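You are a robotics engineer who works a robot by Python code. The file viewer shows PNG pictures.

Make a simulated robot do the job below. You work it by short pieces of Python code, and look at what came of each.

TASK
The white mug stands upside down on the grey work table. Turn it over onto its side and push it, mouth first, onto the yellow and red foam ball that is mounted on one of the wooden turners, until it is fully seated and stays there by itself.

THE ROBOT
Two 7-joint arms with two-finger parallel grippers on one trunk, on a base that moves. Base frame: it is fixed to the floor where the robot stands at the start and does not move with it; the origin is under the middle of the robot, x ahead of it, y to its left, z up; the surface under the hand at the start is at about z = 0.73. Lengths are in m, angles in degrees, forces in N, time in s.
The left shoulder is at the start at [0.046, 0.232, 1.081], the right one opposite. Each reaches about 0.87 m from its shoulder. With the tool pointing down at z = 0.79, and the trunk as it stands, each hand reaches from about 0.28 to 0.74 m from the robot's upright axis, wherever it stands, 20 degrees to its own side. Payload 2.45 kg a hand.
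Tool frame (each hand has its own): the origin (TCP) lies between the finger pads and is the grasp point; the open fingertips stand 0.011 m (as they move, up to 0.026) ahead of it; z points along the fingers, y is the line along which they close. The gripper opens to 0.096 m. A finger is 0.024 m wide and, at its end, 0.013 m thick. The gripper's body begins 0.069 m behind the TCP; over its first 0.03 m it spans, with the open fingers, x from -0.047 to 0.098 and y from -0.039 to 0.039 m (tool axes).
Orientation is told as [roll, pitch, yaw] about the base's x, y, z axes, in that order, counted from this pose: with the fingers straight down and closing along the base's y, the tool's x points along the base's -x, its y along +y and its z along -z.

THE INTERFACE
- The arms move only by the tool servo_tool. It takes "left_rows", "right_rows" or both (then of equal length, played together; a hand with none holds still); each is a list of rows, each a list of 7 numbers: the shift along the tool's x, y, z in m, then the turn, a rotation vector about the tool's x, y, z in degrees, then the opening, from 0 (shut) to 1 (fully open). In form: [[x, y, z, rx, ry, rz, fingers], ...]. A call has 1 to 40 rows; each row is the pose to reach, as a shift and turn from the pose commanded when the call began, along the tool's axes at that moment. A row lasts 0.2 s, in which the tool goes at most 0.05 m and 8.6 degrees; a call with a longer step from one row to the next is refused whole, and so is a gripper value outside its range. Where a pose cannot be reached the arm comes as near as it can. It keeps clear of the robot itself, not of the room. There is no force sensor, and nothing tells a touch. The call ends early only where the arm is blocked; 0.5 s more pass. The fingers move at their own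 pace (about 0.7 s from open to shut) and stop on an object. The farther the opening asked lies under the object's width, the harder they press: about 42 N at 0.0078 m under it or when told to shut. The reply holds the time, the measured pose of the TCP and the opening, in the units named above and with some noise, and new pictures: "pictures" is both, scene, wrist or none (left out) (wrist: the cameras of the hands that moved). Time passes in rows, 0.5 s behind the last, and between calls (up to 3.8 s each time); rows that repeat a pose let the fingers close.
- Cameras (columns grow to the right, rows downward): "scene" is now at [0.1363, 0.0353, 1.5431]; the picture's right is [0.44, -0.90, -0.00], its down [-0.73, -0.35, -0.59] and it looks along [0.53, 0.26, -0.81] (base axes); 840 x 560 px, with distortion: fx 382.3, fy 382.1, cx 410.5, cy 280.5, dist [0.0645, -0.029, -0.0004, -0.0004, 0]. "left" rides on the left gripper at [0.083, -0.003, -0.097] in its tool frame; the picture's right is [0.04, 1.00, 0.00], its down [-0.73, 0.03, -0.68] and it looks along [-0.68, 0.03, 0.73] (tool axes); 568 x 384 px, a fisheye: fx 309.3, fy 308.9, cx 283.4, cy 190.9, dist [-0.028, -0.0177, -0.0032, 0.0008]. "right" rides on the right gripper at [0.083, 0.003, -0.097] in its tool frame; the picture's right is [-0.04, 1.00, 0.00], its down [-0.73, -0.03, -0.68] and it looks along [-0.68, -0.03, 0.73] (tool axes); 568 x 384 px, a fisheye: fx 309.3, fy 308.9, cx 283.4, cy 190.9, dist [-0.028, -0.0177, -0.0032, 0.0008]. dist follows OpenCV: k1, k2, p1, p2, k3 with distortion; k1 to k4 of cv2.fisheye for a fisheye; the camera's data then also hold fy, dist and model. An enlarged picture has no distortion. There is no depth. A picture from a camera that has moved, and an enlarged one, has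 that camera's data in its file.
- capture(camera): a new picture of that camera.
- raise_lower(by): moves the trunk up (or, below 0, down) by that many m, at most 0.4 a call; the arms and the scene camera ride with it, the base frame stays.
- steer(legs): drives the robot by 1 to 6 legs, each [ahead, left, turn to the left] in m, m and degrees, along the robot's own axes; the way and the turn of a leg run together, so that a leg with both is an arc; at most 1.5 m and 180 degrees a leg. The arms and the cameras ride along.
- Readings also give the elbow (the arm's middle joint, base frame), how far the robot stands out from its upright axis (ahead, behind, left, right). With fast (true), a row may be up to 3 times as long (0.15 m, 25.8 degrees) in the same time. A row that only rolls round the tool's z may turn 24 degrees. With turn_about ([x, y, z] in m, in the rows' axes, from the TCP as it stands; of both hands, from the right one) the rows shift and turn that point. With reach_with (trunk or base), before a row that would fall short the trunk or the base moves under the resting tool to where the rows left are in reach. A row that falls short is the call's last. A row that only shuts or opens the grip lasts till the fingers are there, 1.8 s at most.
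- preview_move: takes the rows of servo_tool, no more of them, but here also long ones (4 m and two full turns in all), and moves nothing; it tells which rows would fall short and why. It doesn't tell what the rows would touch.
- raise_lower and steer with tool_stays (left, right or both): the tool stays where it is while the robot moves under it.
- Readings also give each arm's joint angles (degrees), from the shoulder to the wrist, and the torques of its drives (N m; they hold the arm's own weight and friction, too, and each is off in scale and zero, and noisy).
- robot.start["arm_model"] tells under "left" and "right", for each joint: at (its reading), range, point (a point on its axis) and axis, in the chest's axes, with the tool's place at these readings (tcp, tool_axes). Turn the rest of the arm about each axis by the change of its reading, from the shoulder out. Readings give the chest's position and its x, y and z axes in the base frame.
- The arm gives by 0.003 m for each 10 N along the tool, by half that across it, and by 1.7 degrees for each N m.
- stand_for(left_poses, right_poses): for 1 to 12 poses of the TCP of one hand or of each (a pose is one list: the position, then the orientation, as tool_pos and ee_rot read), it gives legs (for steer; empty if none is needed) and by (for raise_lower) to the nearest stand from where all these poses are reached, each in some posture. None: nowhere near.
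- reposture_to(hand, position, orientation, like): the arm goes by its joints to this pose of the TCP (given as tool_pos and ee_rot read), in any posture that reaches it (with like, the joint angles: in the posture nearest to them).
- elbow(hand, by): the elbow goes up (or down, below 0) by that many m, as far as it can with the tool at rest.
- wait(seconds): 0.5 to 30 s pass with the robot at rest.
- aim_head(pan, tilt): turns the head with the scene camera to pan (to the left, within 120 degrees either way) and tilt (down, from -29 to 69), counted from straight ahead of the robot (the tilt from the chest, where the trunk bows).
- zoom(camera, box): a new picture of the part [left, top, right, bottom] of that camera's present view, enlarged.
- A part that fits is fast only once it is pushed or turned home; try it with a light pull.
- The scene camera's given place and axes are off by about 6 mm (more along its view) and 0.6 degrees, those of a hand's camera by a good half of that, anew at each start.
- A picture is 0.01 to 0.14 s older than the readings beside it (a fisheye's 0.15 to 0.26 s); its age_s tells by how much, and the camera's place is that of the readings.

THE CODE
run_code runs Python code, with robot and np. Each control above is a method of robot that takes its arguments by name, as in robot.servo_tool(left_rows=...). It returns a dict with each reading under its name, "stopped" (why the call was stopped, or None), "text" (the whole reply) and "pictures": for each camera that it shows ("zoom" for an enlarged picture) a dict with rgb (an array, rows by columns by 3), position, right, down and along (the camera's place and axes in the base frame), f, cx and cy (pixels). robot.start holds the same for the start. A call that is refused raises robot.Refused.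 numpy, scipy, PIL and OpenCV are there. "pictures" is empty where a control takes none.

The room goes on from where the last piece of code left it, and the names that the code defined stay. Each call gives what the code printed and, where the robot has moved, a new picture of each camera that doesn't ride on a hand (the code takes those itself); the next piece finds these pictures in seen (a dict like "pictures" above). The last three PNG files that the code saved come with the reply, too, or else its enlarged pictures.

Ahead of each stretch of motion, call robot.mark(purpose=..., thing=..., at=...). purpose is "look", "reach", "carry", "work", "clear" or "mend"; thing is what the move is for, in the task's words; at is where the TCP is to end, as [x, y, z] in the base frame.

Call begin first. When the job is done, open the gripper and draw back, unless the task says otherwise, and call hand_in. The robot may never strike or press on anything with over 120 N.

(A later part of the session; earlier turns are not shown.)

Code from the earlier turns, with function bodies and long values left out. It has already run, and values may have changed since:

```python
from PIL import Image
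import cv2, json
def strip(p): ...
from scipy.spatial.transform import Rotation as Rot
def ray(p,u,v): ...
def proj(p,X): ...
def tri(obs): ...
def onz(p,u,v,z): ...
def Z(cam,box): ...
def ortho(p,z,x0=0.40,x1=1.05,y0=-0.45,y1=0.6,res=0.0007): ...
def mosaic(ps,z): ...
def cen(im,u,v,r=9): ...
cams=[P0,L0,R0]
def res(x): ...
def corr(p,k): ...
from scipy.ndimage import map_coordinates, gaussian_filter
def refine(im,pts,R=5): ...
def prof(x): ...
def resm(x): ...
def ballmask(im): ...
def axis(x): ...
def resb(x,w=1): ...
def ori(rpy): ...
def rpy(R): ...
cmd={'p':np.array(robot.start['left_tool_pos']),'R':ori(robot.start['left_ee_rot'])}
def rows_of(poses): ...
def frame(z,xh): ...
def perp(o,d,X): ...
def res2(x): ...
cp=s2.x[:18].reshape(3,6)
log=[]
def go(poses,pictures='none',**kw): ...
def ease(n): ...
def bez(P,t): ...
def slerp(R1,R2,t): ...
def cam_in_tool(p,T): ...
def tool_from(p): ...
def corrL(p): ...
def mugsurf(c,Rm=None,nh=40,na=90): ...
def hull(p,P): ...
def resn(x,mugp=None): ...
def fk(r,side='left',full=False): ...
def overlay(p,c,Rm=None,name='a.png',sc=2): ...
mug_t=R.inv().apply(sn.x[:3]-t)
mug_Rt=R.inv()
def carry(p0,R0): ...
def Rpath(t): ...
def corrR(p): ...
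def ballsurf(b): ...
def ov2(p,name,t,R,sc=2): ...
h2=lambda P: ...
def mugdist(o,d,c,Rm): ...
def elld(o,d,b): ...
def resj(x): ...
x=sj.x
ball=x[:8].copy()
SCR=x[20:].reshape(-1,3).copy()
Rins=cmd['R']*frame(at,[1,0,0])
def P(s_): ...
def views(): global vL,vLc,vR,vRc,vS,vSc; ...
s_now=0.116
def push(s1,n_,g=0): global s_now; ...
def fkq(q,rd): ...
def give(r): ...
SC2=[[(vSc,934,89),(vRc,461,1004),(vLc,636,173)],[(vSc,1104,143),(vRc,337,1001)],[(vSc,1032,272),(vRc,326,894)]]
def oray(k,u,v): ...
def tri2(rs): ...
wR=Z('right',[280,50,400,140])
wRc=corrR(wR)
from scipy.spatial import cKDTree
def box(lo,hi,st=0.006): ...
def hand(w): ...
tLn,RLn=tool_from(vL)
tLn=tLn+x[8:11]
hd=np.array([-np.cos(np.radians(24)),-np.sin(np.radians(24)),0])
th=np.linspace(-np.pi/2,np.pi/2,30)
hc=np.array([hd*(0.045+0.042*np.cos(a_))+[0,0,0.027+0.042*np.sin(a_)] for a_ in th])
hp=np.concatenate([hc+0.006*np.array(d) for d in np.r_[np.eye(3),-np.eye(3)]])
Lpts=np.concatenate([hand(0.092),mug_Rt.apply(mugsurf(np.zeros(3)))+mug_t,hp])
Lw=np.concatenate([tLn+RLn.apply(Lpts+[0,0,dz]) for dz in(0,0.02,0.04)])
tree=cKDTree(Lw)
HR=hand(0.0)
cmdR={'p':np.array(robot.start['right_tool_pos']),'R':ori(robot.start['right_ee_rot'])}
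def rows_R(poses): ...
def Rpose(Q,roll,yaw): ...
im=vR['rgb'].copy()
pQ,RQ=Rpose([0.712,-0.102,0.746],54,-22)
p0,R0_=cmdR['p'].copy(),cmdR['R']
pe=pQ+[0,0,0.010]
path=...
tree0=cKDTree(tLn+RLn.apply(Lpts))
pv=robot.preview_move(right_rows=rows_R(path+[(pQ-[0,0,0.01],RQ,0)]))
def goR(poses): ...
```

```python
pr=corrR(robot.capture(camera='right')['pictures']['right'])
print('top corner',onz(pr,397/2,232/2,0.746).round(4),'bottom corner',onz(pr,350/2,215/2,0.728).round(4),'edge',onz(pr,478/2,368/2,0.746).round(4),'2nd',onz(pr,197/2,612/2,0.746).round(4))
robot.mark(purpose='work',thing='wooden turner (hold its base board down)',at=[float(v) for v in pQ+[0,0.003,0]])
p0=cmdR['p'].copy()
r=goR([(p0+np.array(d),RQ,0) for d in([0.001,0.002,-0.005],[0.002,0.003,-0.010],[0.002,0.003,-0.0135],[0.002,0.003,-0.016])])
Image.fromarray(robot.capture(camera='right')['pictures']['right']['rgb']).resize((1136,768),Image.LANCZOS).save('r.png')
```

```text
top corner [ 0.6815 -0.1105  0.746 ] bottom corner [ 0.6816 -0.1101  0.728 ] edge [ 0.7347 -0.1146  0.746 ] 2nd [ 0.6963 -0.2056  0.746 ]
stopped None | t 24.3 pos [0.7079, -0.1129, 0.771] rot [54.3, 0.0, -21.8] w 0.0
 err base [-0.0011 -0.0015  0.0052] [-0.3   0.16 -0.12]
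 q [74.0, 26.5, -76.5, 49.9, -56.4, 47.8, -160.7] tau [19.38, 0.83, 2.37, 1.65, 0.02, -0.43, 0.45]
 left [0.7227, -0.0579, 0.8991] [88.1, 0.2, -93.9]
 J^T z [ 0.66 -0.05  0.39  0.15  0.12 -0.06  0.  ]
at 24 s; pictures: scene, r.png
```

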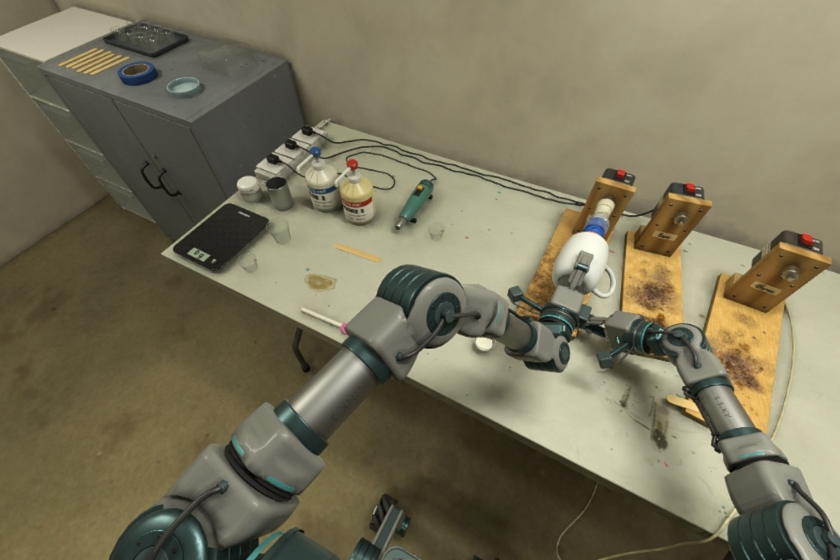

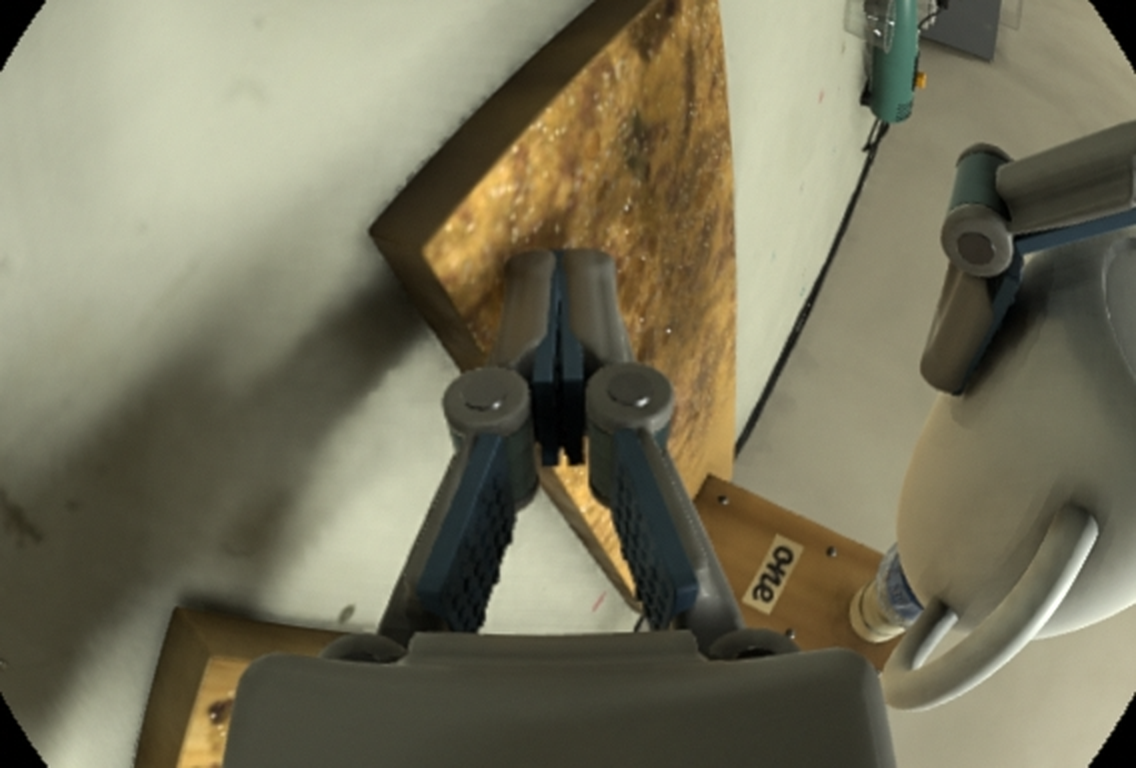

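```python
p0=cmdR['p'].copy()
r=goR([(p0+np.array(d),RQ,0) for d in([0,0.0005,-0.0035],[0,0.001,-0.007],[0,0.001,-0.007])])
def forceR(r,ref):
    tcp,pts,axs=fk(r,'right',full=True);Q=tcp+RQ.apply([0,-0.013,0.026]);J=np.cross(axs,Q-pts)
    d=np.array(r['right_joint torques'])-np.array(ref['right_joint torques']);w=1/np.array([1,1,.6,.6,.3,.3,.2])
    return np.linalg.lstsq(J*w[:,None],d*w,rcond=None)[0].round(1)
refR=log[-3];print('force by right hand',forceR(log[-2],refR),forceR(r,refR))
Image.fromarray(robot.capture(camera='right')['pictures']['right']['rgb']).resize((1136,768),Image.LANCZOS).save('r.png')
vL0=Z('left',[200,5,360,125]);vS0=Z('scene',[560,180,650,260])
Image.fromarray(vL0['rgb']).save('l.png');Image.fromarray(vS0['rgb']).save('s.png')
```

```text
stopped None | t 25.0 pos [0.7078, -0.1131, 0.7707] rot [54.7, -0.2, -21.9] w 0.0
 err base [-0.0012 -0.0027  0.0119] [-0.7  -0.04 -0.22]
 q [73.7, 26.2, -76.0, 49.1, -56.1, 48.0, -161.6] tau [12.38, -0.31, -1.38, 0.52, -1.29, -0.08, 0.43]
 left [0.7227, -0.0579, 0.8991] [88.1, 0.2, -93.9]
 J^T z [ 0.66 -0.05  0.39  0.15  0.12 -0.05  0.  ]
force by right hand [ 2.2 -0.5 -4.9] [  4.2   2.  -16.2]
at 25 s; pictures: scene, r.png, l.png, s.png
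```

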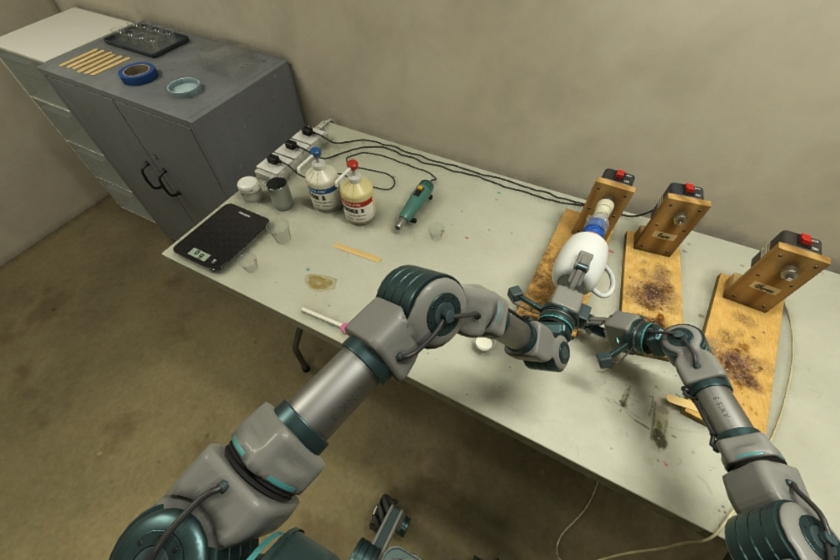

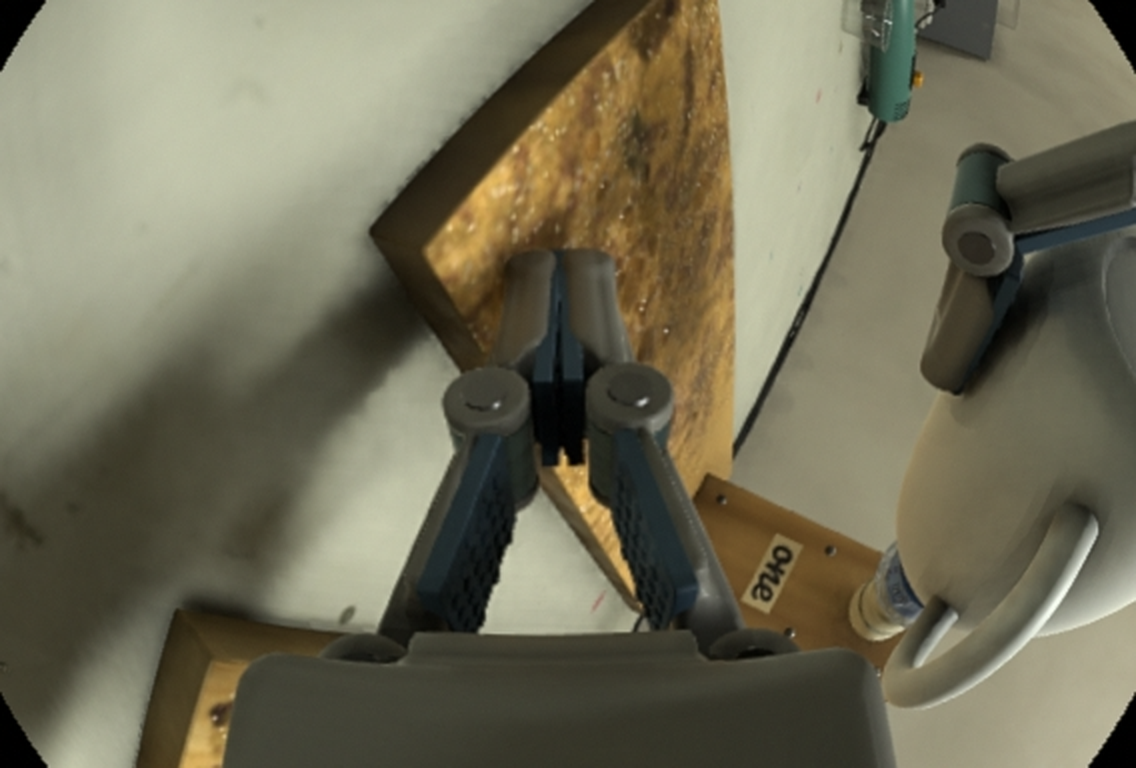

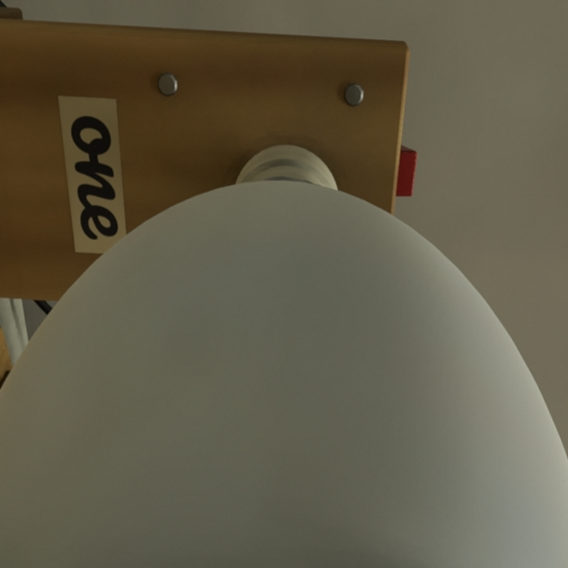

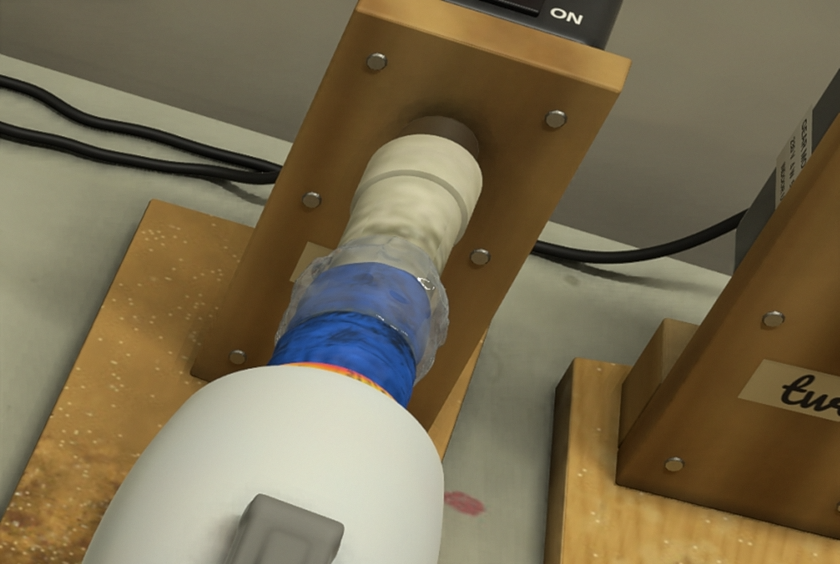

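```python
def track(p0,p1,uv,r=13,sr=70):
    u,v=uv;T=p0['rgb'][v-r:v+r+1,u-r:u+r+1];u0,v0=max(0,u-sr),max(0,v-sr);I=p1['rgb'][v0:v+sr,u0:u+sr]
    M=cv2.matchTemplate(I,T,cv2.TM_CCOEFF_NORMED);j,i=np.unravel_index(M.argmax(),M.shape);return u0+i+r,v0+j+r,M.max()
def state():
    global vS1,vL1
    vS1=Z('scene',[560,180,650,260]);vL1=Z('left',[120,10,440,290]);c1=corr(vS1,0);out=[]
    for uv,X in zip([(377,62),(555,119),(480,257),(311,200)],SCR):
        u,v,sc=track(vS0,vS1,uv);out.append(onz(c1,u,v,X[2])-X)
    dT=np.median(out,0);print('turner moved since the start',dT.round(4))
    # mug rim along the ball axis, from the scene view
    g=vS1['rgb'].astype(float);a_=axis(ball);F=frame(a_,[0,0,1]);best=[]
    an=np.radians(np.linspace(-35,35,15))
    for d in np.arange(0.015,0.075,0.0002):
        def samp(dd):
            Pts=ball[:3]+dT+F.apply(np.c_[0.0401*np.cos(an),0.0401*np.sin(an),np.full(15,dd)]);q=proj(c1,Pts)
            return np.stack([map_coordinates(g[...,c],[q[:,1],q[:,0]],order=1) for c in range(3)],1)
        A_,B_=samp(d-0.0005),samp(d+0.0005);best.append((np.median(A_.min(1)-B_.min(1)),d))
    d=max(best)[1];print('ball inside the mug by',round(d+ball[5],4))
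    Image.fromarray(vS1['rgb']).save('s.png');t,R=tool_from(vL1);overlay(corrL(vL1),t+R.apply(mug_t),R*mug_Rt,'l.png')
state()
refL=log[-1]
def forceL(r):
    tcp,pts,axs=fk(r,full=True);J=np.cross(axs,tcp-pts);d=np.array(r['left_joint torques'])-np.array(refL['left_joint torques']);w=1/np.array([1,1,.6,.6,.3,.3,.2])
    return np.linalg.lstsq(J*w[:,None],d*w,rcond=None)[0].round(1)
robot.mark(purpose='work',thing='white mug onto the foam ball',at=[float(v) for v in P(0.02)])
p0=cmdR['p'].copy();s1=s_now-0.014
Lp=[(P(s_now+(s1-s_now)*k),Rins,0) for k in(0,0.2,0.45,0.75,1)];Rp=[(p0+[0,0,-0.006*k],RQ,0) for k in(0.7,1,1,1,1)]
r=robot.servo_tool(left_rows=rows_of(Lp),right_rows=rows_R(Rp));cmd['p']=Lp[-1][0];cmdR['p']=Rp[-1][0];s_now=s1;log.append(r)
print(r['stopped'],r['left_tool_pos'],r['left_ee_rot'],r['left_grip_width'],'give',round(give(r),4),r['left_joint torques'],'dF left',forceL(r),'F right',forceR(r,refR),r['right_tool_pos'])
state()
```

```text
turner moved since the start [ 0.0151 -0.0015  0.    ]
ball inside the mug by 0.0842
None [0.729, -0.0598, 0.899] [88.0, 0.2, -93.6] 0.0921 give 0.0096 [29.96, 2.07, 4.6, -8.79, -1.9, 0.98, 0.01] dF left [17.8 -4.4 -2.5] F right [ -6.5   2.9 -20.3] [0.7111, -0.1144, 0.7701]
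turner moved since the start [ 0.0203 -0.0042  0.    ]
ball inside the mug by 0.084
at 26 s; pictures: scene, s.png, l.png
```

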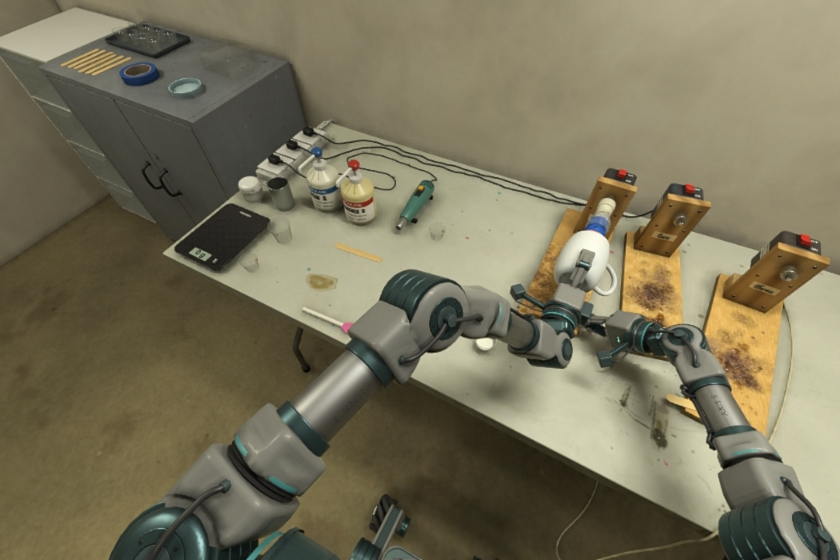

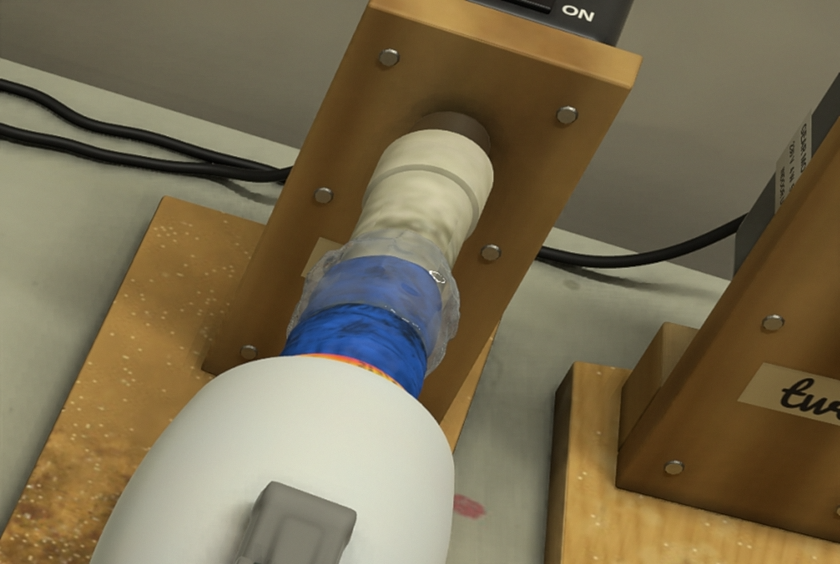

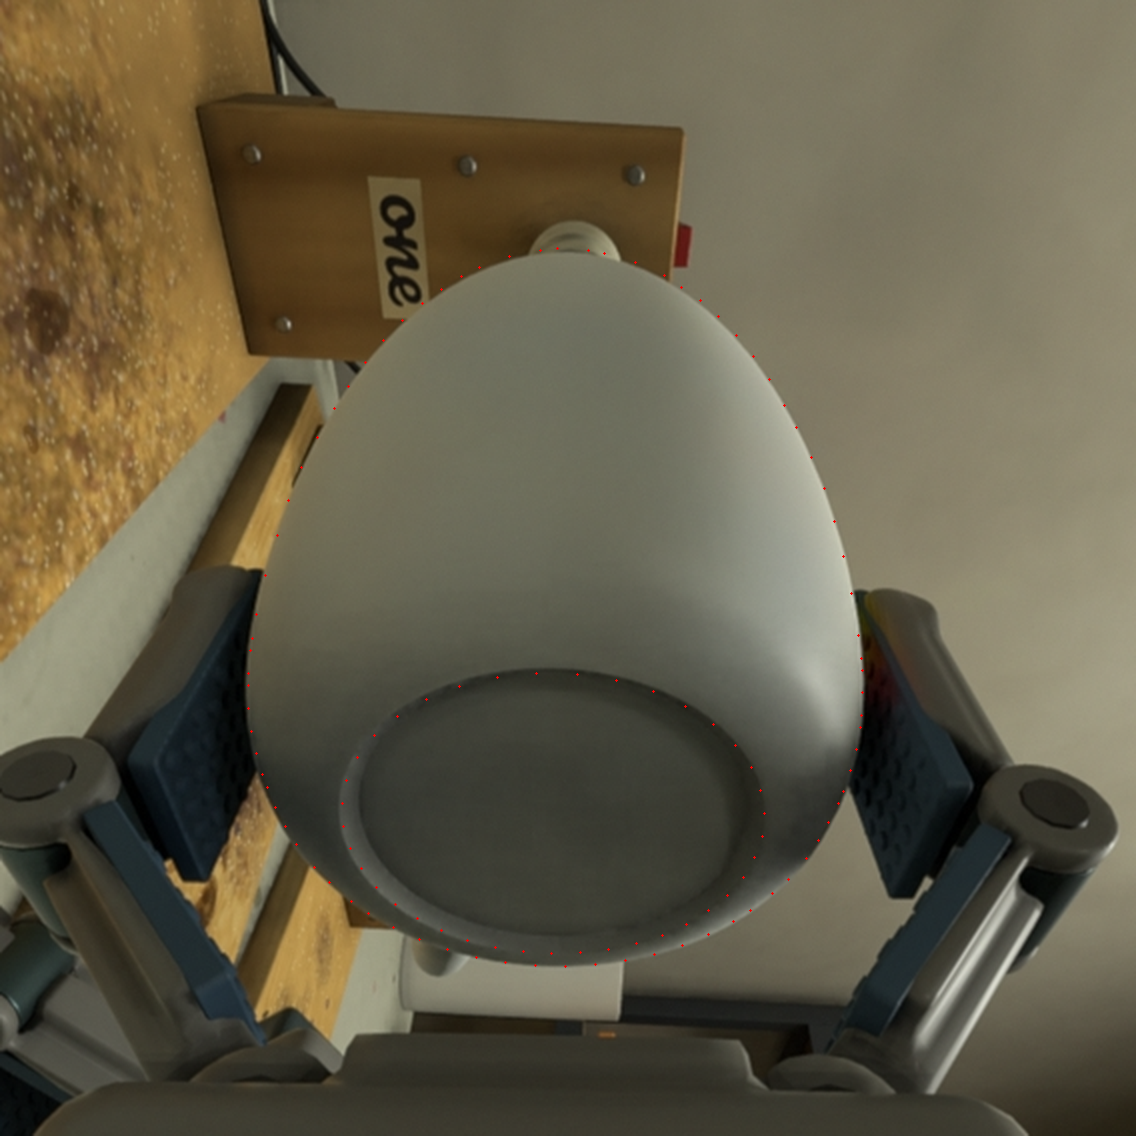

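```python
p0=cmdR['p'].copy();s1=s_now-0.010
Lp=[(P(s_now+(s1-s_now)*k),Rins,0) for k in(0,0,0.25,0.5,0.75,1,1)]
Rp=[(p0+[-0.004*k2,0.0005*k,-0.013*k],RQ,0) for k,k2 in((0.5,0),(1,0),(1,.25),(1,.5),(1,.75),(1,1),(1,1))]
r=robot.servo_tool(left_rows=rows_of(Lp),right_rows=rows_R(Rp));cmd['p']=Lp[-1][0];cmdR['p']=Rp[-1][0];s_now=s1;log.append(r)
print(r['stopped'],r['left_tool_pos'],r['left_ee_rot'],r['left_grip_width'],'give',round(give(r),4),r['left_joint torques'],'dF left',forceL(r),'F right',forceR(r,refR),r['right_tool_pos'],r['right_ee_rot'])
print(r['text'])
state()
Image.fromarray(robot.capture(camera='right')['pictures']['right']['rgb']).resize((1136,768),Image.LANCZOS).save('r.png')
```

```text
None [0.7329, -0.059, 0.8983] [87.6, 0.5, -93.4] 0.0921 give 0.0158 [32.32, 4.36, 3.44, -11.69, -2.01, 1.11, 0.2] dF left [28.8 -5.1 -2.2] F right [-17.4   3.1 -37.5] [0.7108, -0.1149, 0.7697] [56.7, -0.9, -22.9]
clock: 27.8
left_tool_pos: [0.7329, -0.059, 0.8983]
left_ee_rot: [87.6, 0.5, -93.4]
left_grip_width: 0.0921
left_joint angles: [107.0, -13.6, -147.2, 66.1, -162.8, 61.9, -129.1]
left_joint torques: [32.32, 4.36, 3.44, -11.69, -2.01, 1.11, 0.2]
left_elbow: [0.3765, 0.136, 1.1175]
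right_tool_pos: [0.7108, -0.1149, 0.7697]
right_ee_rot: [56.7, -0.9, -22.9]
right_grip_width: 0.0
right_joint angles: [72.4, 24.7, -73.8, 45.6, -54.7, 47.8, -165.3]
right_joint torques: [-10.95, -2.88, -11.56, 1.59, -4.66, 5.93, 0.28]
right_elbow: [0.343, -0.3495, 0.9578]
left joints allow a turn about the tool's z of: [40.0, -300.0]
right joints allow a turn about the tool's z of: [360.0, -10.0]
trunk travel left (down, up): [-0.254, 0.312]
robot x, y, heading: [-0.0007, 0.0014, 0.1]
stands out: [0.749, 0.306, 0.3, 0.421]
chest position: [0.0224, 0.0, 1.0856]
chest axes: [[0.9929, 0.0001, -0.119], [-0.0001, 1.0, 0.0001], [0.119, -0.0001, 0.9929]]
head pan, tilt: [25.9, 53.7]
turner moved since the start [ 0.0204 -0.0043  0.    ]
ball inside the mug by 0.0842
at 28 s; pictures: scene, s.png, l.png, r.png
```

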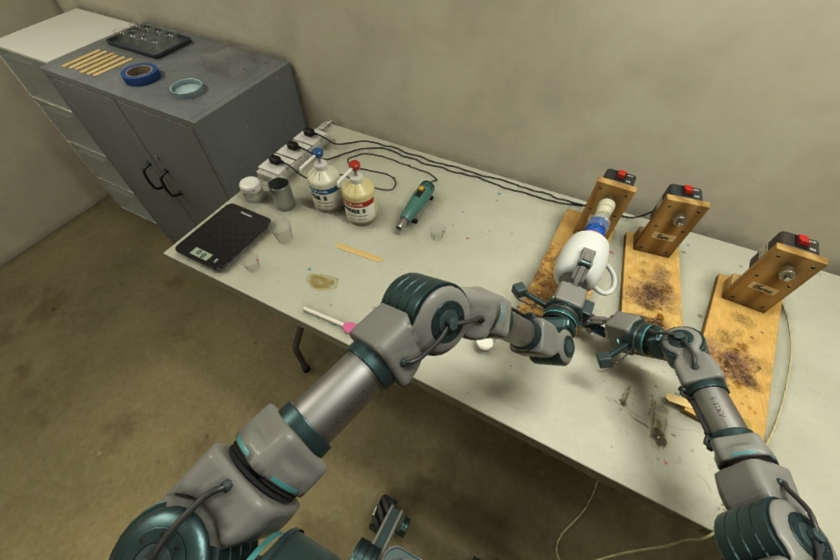

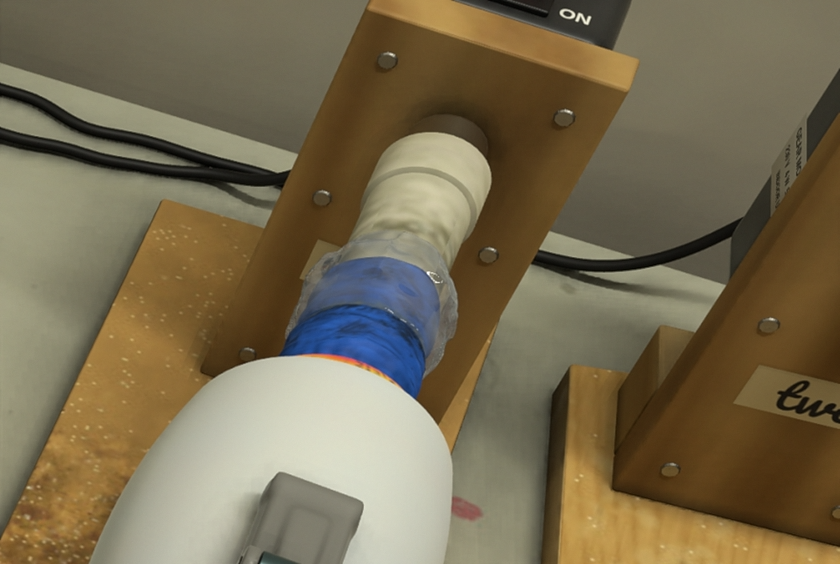

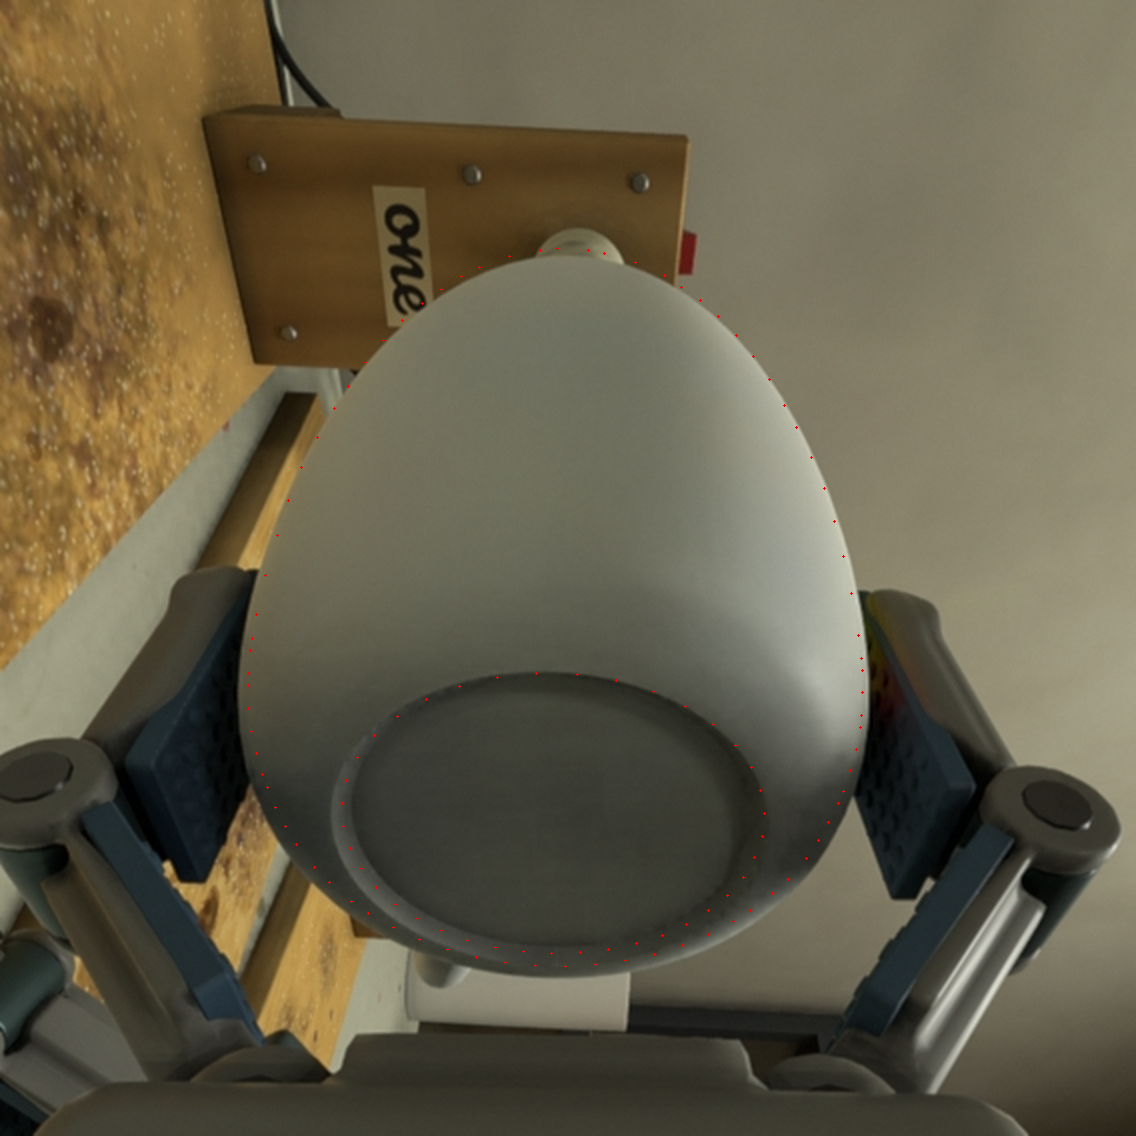

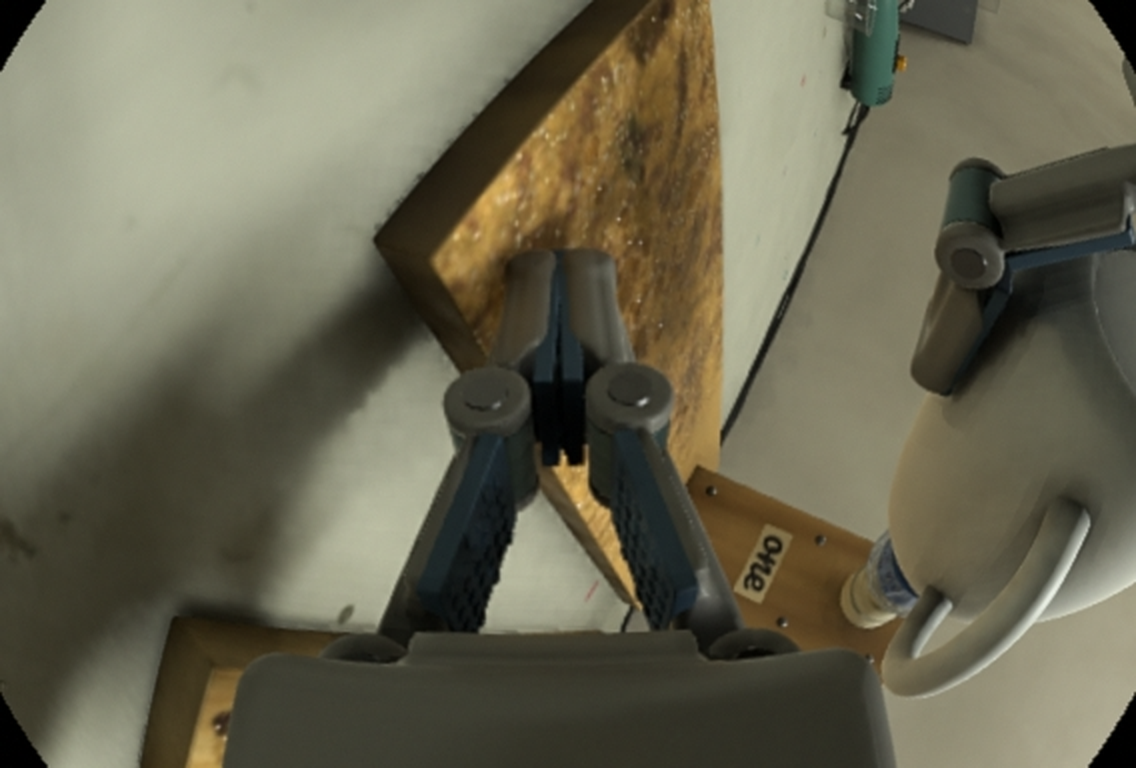

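```python
print('left err now',cmd['R'].inv().apply(np.array(r['left_tool_pos'])-cmd['p']).round(4))
robot.mark(purpose='work',thing='white mug (ease off, light pull to try the fit)',at=[float(v) for v in P(s_now+0.018)])
p0=cmdR['p'].copy();s1=s_now+0.018;ks=(0.2,0.5,0.75,0.92,1)
Lp=[(P(s_now+(s1-s_now)*k),Rins,0) for k in ks];Rp=[(p0+np.array([0.006,-0.001,0.018])*k,RQ,0) for k in ks]
r=robot.servo_tool(left_rows=rows_of(Lp),right_rows=rows_R(Rp));cmd['p']=Lp[-1][0];cmdR['p']=Rp[-1][0];s_now=s1;log.append(r)
print(r['stopped'],r['left_tool_pos'],r['left_ee_rot'],r['left_grip_width'],'give',round(give(r),4),r['left_joint torques'],'dF left',forceL(r),'F right',forceR(r,refR),r['right_tool_pos'],r['right_ee_rot'])
print('left err now',cmd['R'].inv().apply(np.array(r['left_tool_pos'])-cmd['p']).round(4))
state()
Image.fromarray(Z('right',[400,190,568,360])['rgb']).save('r.png')
```

```text
left err now [-0.0018  0.0029 -0.0158]
None [0.7327, -0.0586, 0.8987] [87.6, 0.5, -93.5] 0.0925 give -0.002 [29.09, 0.07, 5.45, -4.33, -1.52, 2.69, 0.16] dF left [-9.4  4.   3.6] F right [  3.6   0.4 -20.7] [0.7113, -0.1144, 0.7701] [55.1, 0.0, -22.4]
left err now [-0.0014  0.0033  0.002 ]
turner moved since the start [ 0.0207 -0.0038  0.    ]
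ball inside the mug by 0.084
at 29 s; pictures: scene, s.png, l.png, r.png
```

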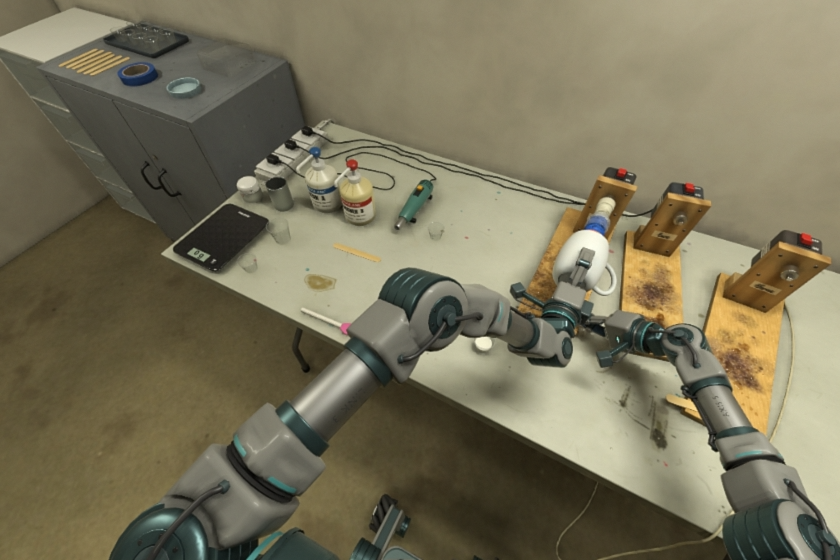

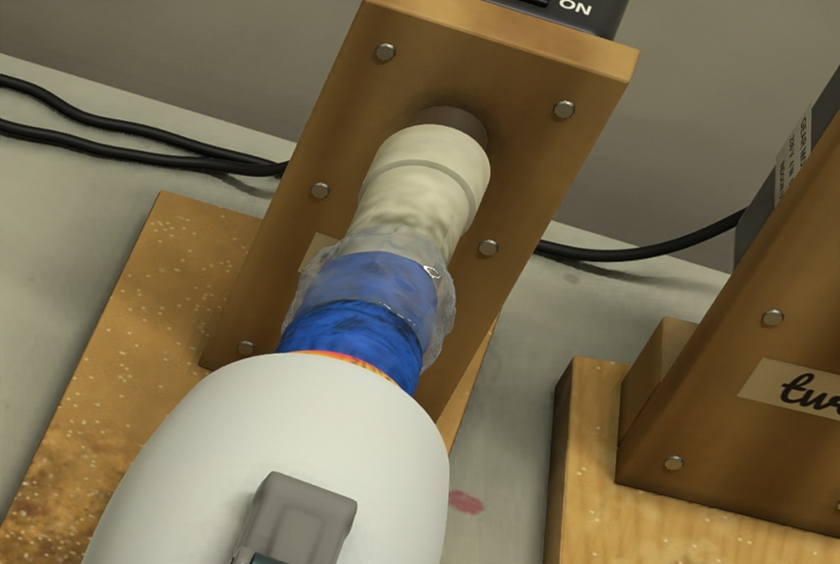

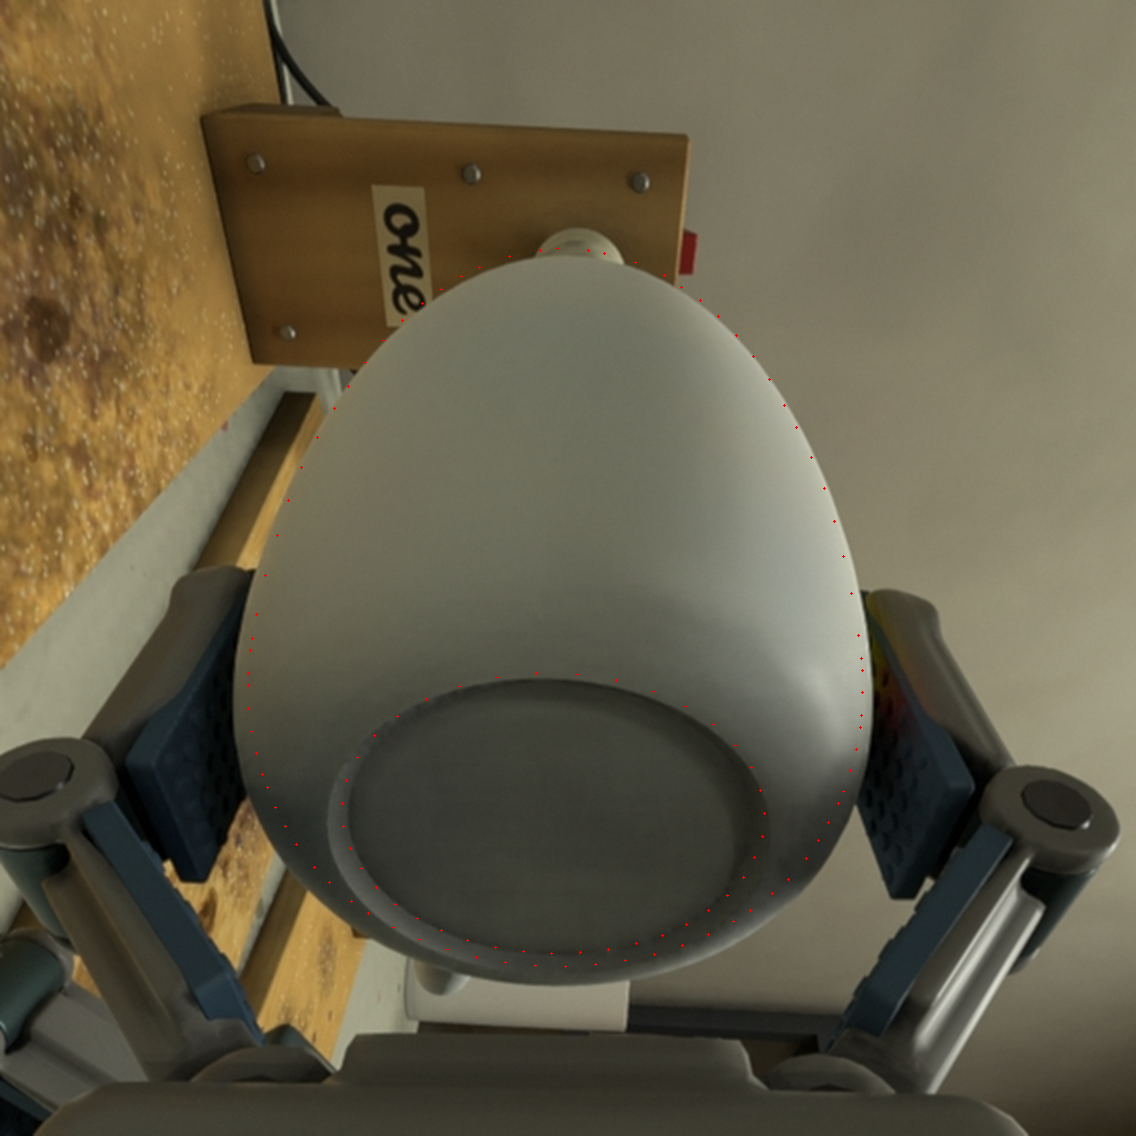

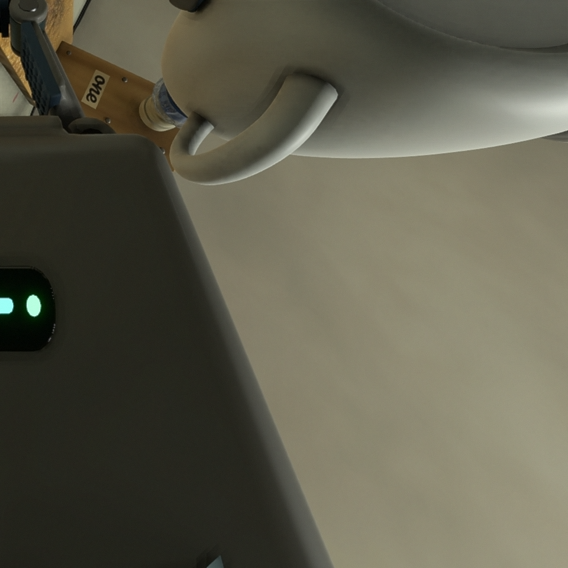

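```python
robot.mark(purpose='clear',thing='white mug',at=[float(v) for v in P(s_now+0.12)])
s_now-=0.002
r=go([(P(s_now),Rins,1),(P(s_now),Rins,1)])
state()
```

```text
stopped None | t 29.6 pos [0.7305, -0.0601, 0.9012] rot [88.0, 0.1, -93.6] w 0.0959
 err tool [-0.0031  0.0057 -0.0022] [0.29 0.44 0.07]
 q [108.6, -12.9, -146.9, 69.7, -163.3, 64.2, -127.9] tau [25.79, 0.68, 4.0, -4.87, -1.04, 1.57, 0.02]
turner moved since the start [ 0.02   -0.0035  0.    ]
ball inside the mug by 0.084
at 30 s; pictures: scene, s.png, l.png
```

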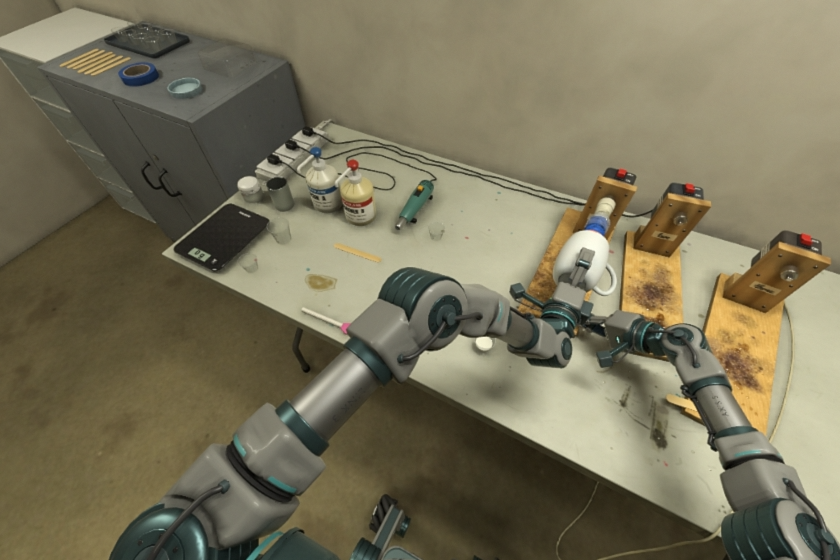

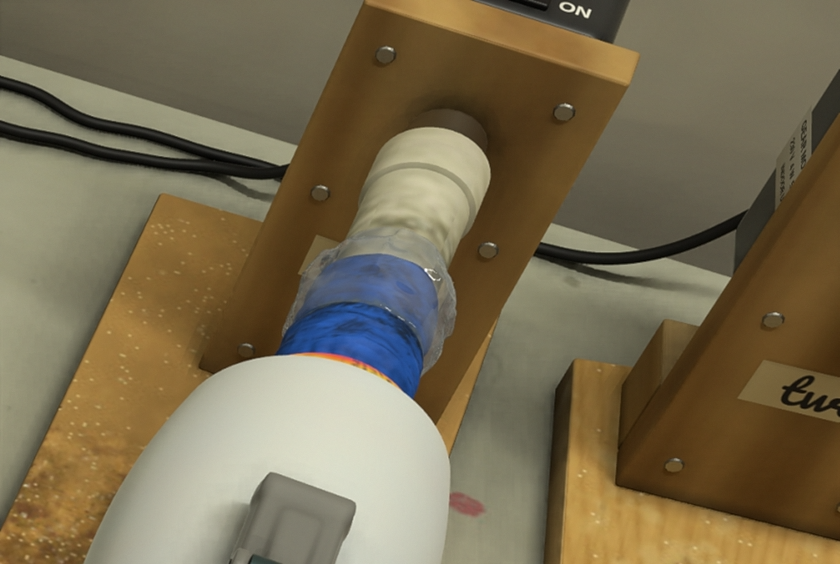

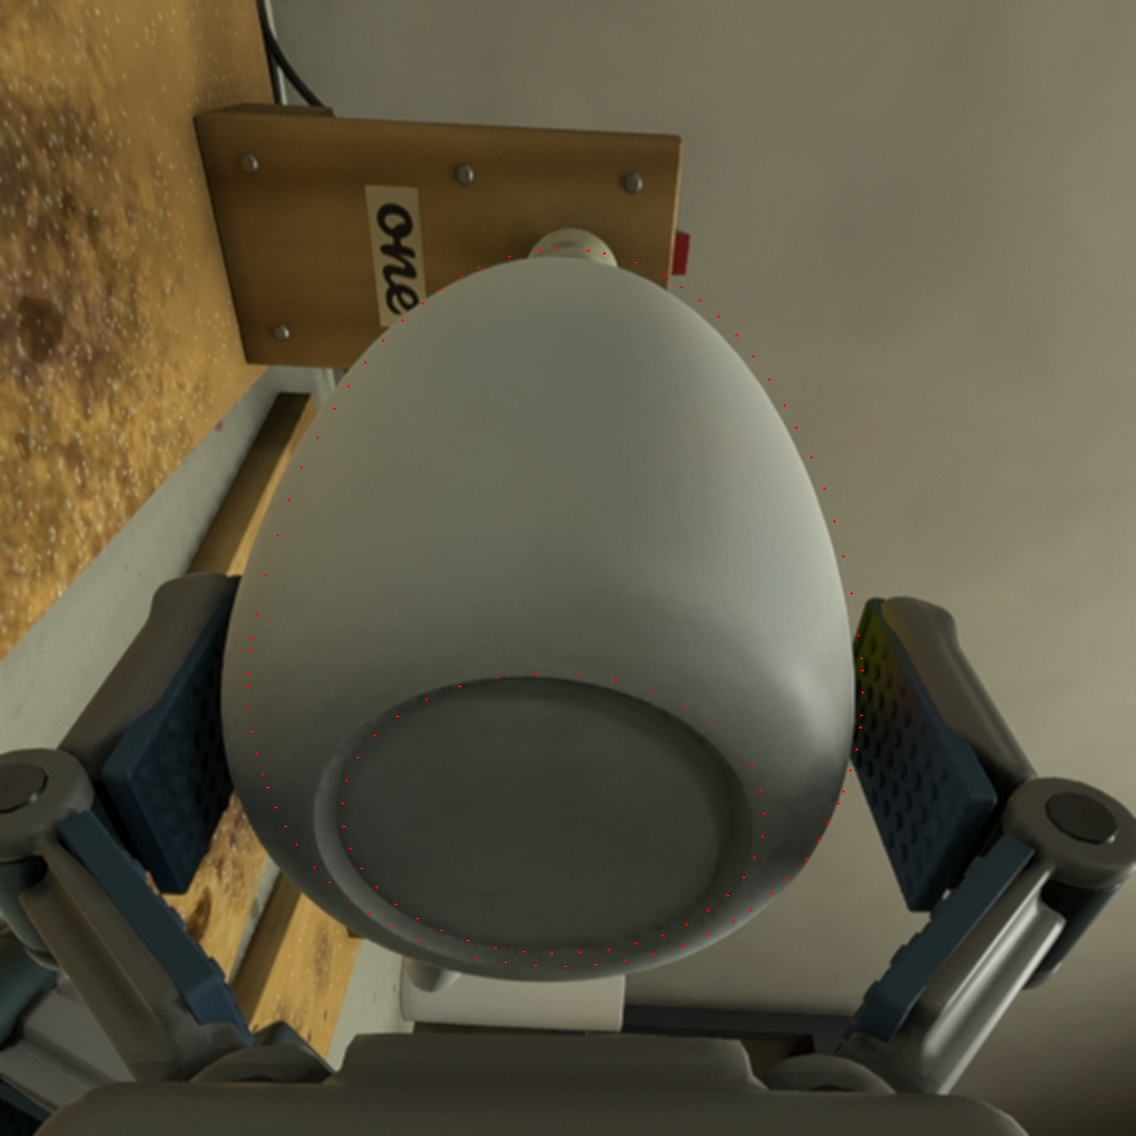

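```python
N=14;s0=s_now;Lp=[];Rp=[];pR0=cmdR['p'].copy();pRe=pR0+[-0.07,-0.13,0.15]
eL=np.r_[0.0,ease(11),1,1];eR=np.r_[np.zeros(4),ease(10)]
for i in range(N):
    Lp.append((P(s0+0.125*eL[i])+Rins.apply([0,-0.0018,0]),Rins,1))
    Rp.append((bez([pR0,pR0+[0,0,0.045],pR0+[-0.04,-0.11,0.06],pRe],eR[i]),RQ,float(np.clip((eR[i]-0.55)/0.3,0,1))))
mugW=tLn+RLn.apply(np.r_[mug_Rt.apply(mugsurf(np.zeros(3)))+mug_t,hp]+[0,0,0.006]);tm=cKDTree(mugW)
offL=np.array(r['left_tool_pos'])-cmd['p']+x[8:11]
for (pl_,Rl_,_),(pr_,Rr_,g) in zip(Lp,Rp):
    W=pr_+[0,0,0.002]+Rr_.apply(hand(0.096*g));print(round(tm.query(W)[0].min(),3),round(cKDTree(pl_+offL+Rl_.apply(hand(0.096))).query(W)[0].min(),3),round(W[:,2].min(),3),round(g,2))
print(robot.preview_move(left_rows=rows_of(Lp),right_rows=rows_R(Rp))['text'])
```

```text
0.031 0.039 0.734 0.0
0.031 0.039 0.734 0.0
0.031 0.039 0.734 0.0
0.031 0.041 0.734 0.0
0.028 0.043 0.737 0.0
0.024 0.037 0.746 0.0
0.025 0.037 0.759 0.0
0.027 0.051 0.774 0.0
0.041 0.076 0.792 0.0
0.05 0.102 0.808 0.35
0.07 0.123 0.814 0.81
0.097 0.131 0.83 1.0
0.115 0.134 0.847 1.0
0.12 0.135 0.853 1.0
every row is in reach
at 30 s; pictures: scene
```

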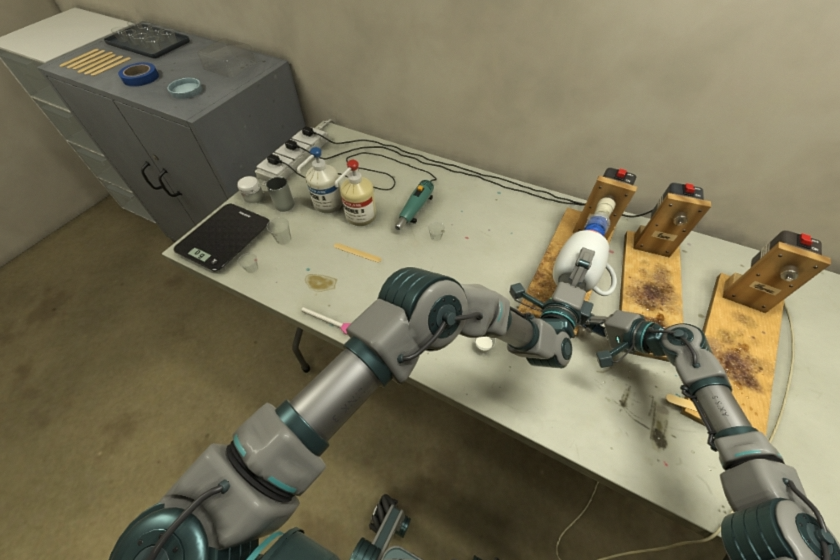

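```python
robot.mark(purpose='clear',thing='white mug and wooden turner',at=[float(v) for v in Lp[-1][0]])
r=robot.servo_tool(left_rows=rows_of(Lp),right_rows=rows_R(Rp));cmd['p']=Lp[-1][0];cmdR['p']=Rp[-1][0];log.append(r)
print(r['text'])
state()
fS_=Z('scene',[500,160,680,350]);Image.fromarray(fS_['rgb']).save('s.png')
Image.fromarray(robot.capture(camera='right')['pictures']['right']['rgb']).resize((1136,768),Image.LANCZOS).save('r.png')
Image.fromarray(robot.capture(camera='left')['pictures']['left']['rgb']).resize((1136,768),Image.LANCZOS).save('l.png')
```

```text
clock: 33.4
left_tool_pos: [0.6061, -0.0483, 0.9016]
left_ee_rot: [88.2, 0.0, -94.1]
left_grip_width: 0.0959
left_joint angles: [114.5, -10.8, -143.5, 98.8, -163.6, 86.7, -123.1]
left_joint torques: [20.37, 2.11, 4.33, -1.95, -0.58, 0.98, 0.0]
left_elbow: [0.3677, 0.1508, 1.169]
right_tool_pos: [0.6379, -0.2416, 0.9092]
right_ee_rot: [54.3, 0.0, -21.8]
right_grip_width: 0.0959
right_joint angles: [81.1, 53.2, -74.9, 77.2, -55.2, 55.3, -149.9]
right_joint torques: [19.08, 1.29, 5.8, 2.32, 0.7, -0.46, 0.44]
right_elbow: [0.2699, -0.4891, 1.0395]
left joints allow a turn about the tool's z of: [50.0, -290.0]
right joints allow a turn about the tool's z of: [360.0, -20.0]
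trunk travel left (down, up): [-0.254, 0.312]
robot x, y, heading: [-0.0006, 0.0014, 0.1]
stands out: [0.666, 0.305, 0.295, 0.563]
chest position: [0.0294, -0.0031, 1.0907]
chest axes: [[0.9928, 0.0003, -0.1195], [0.0, 1.0, 0.0027], [0.1195, -0.0027, 0.9928]]
head pan, tilt: [25.9, 53.7]
turner moved since the start [ 0.0201 -0.0036  0.    ]
ball inside the mug by 0.0838
at 33 s; pictures: scene, s.png, r.png, l.png
```

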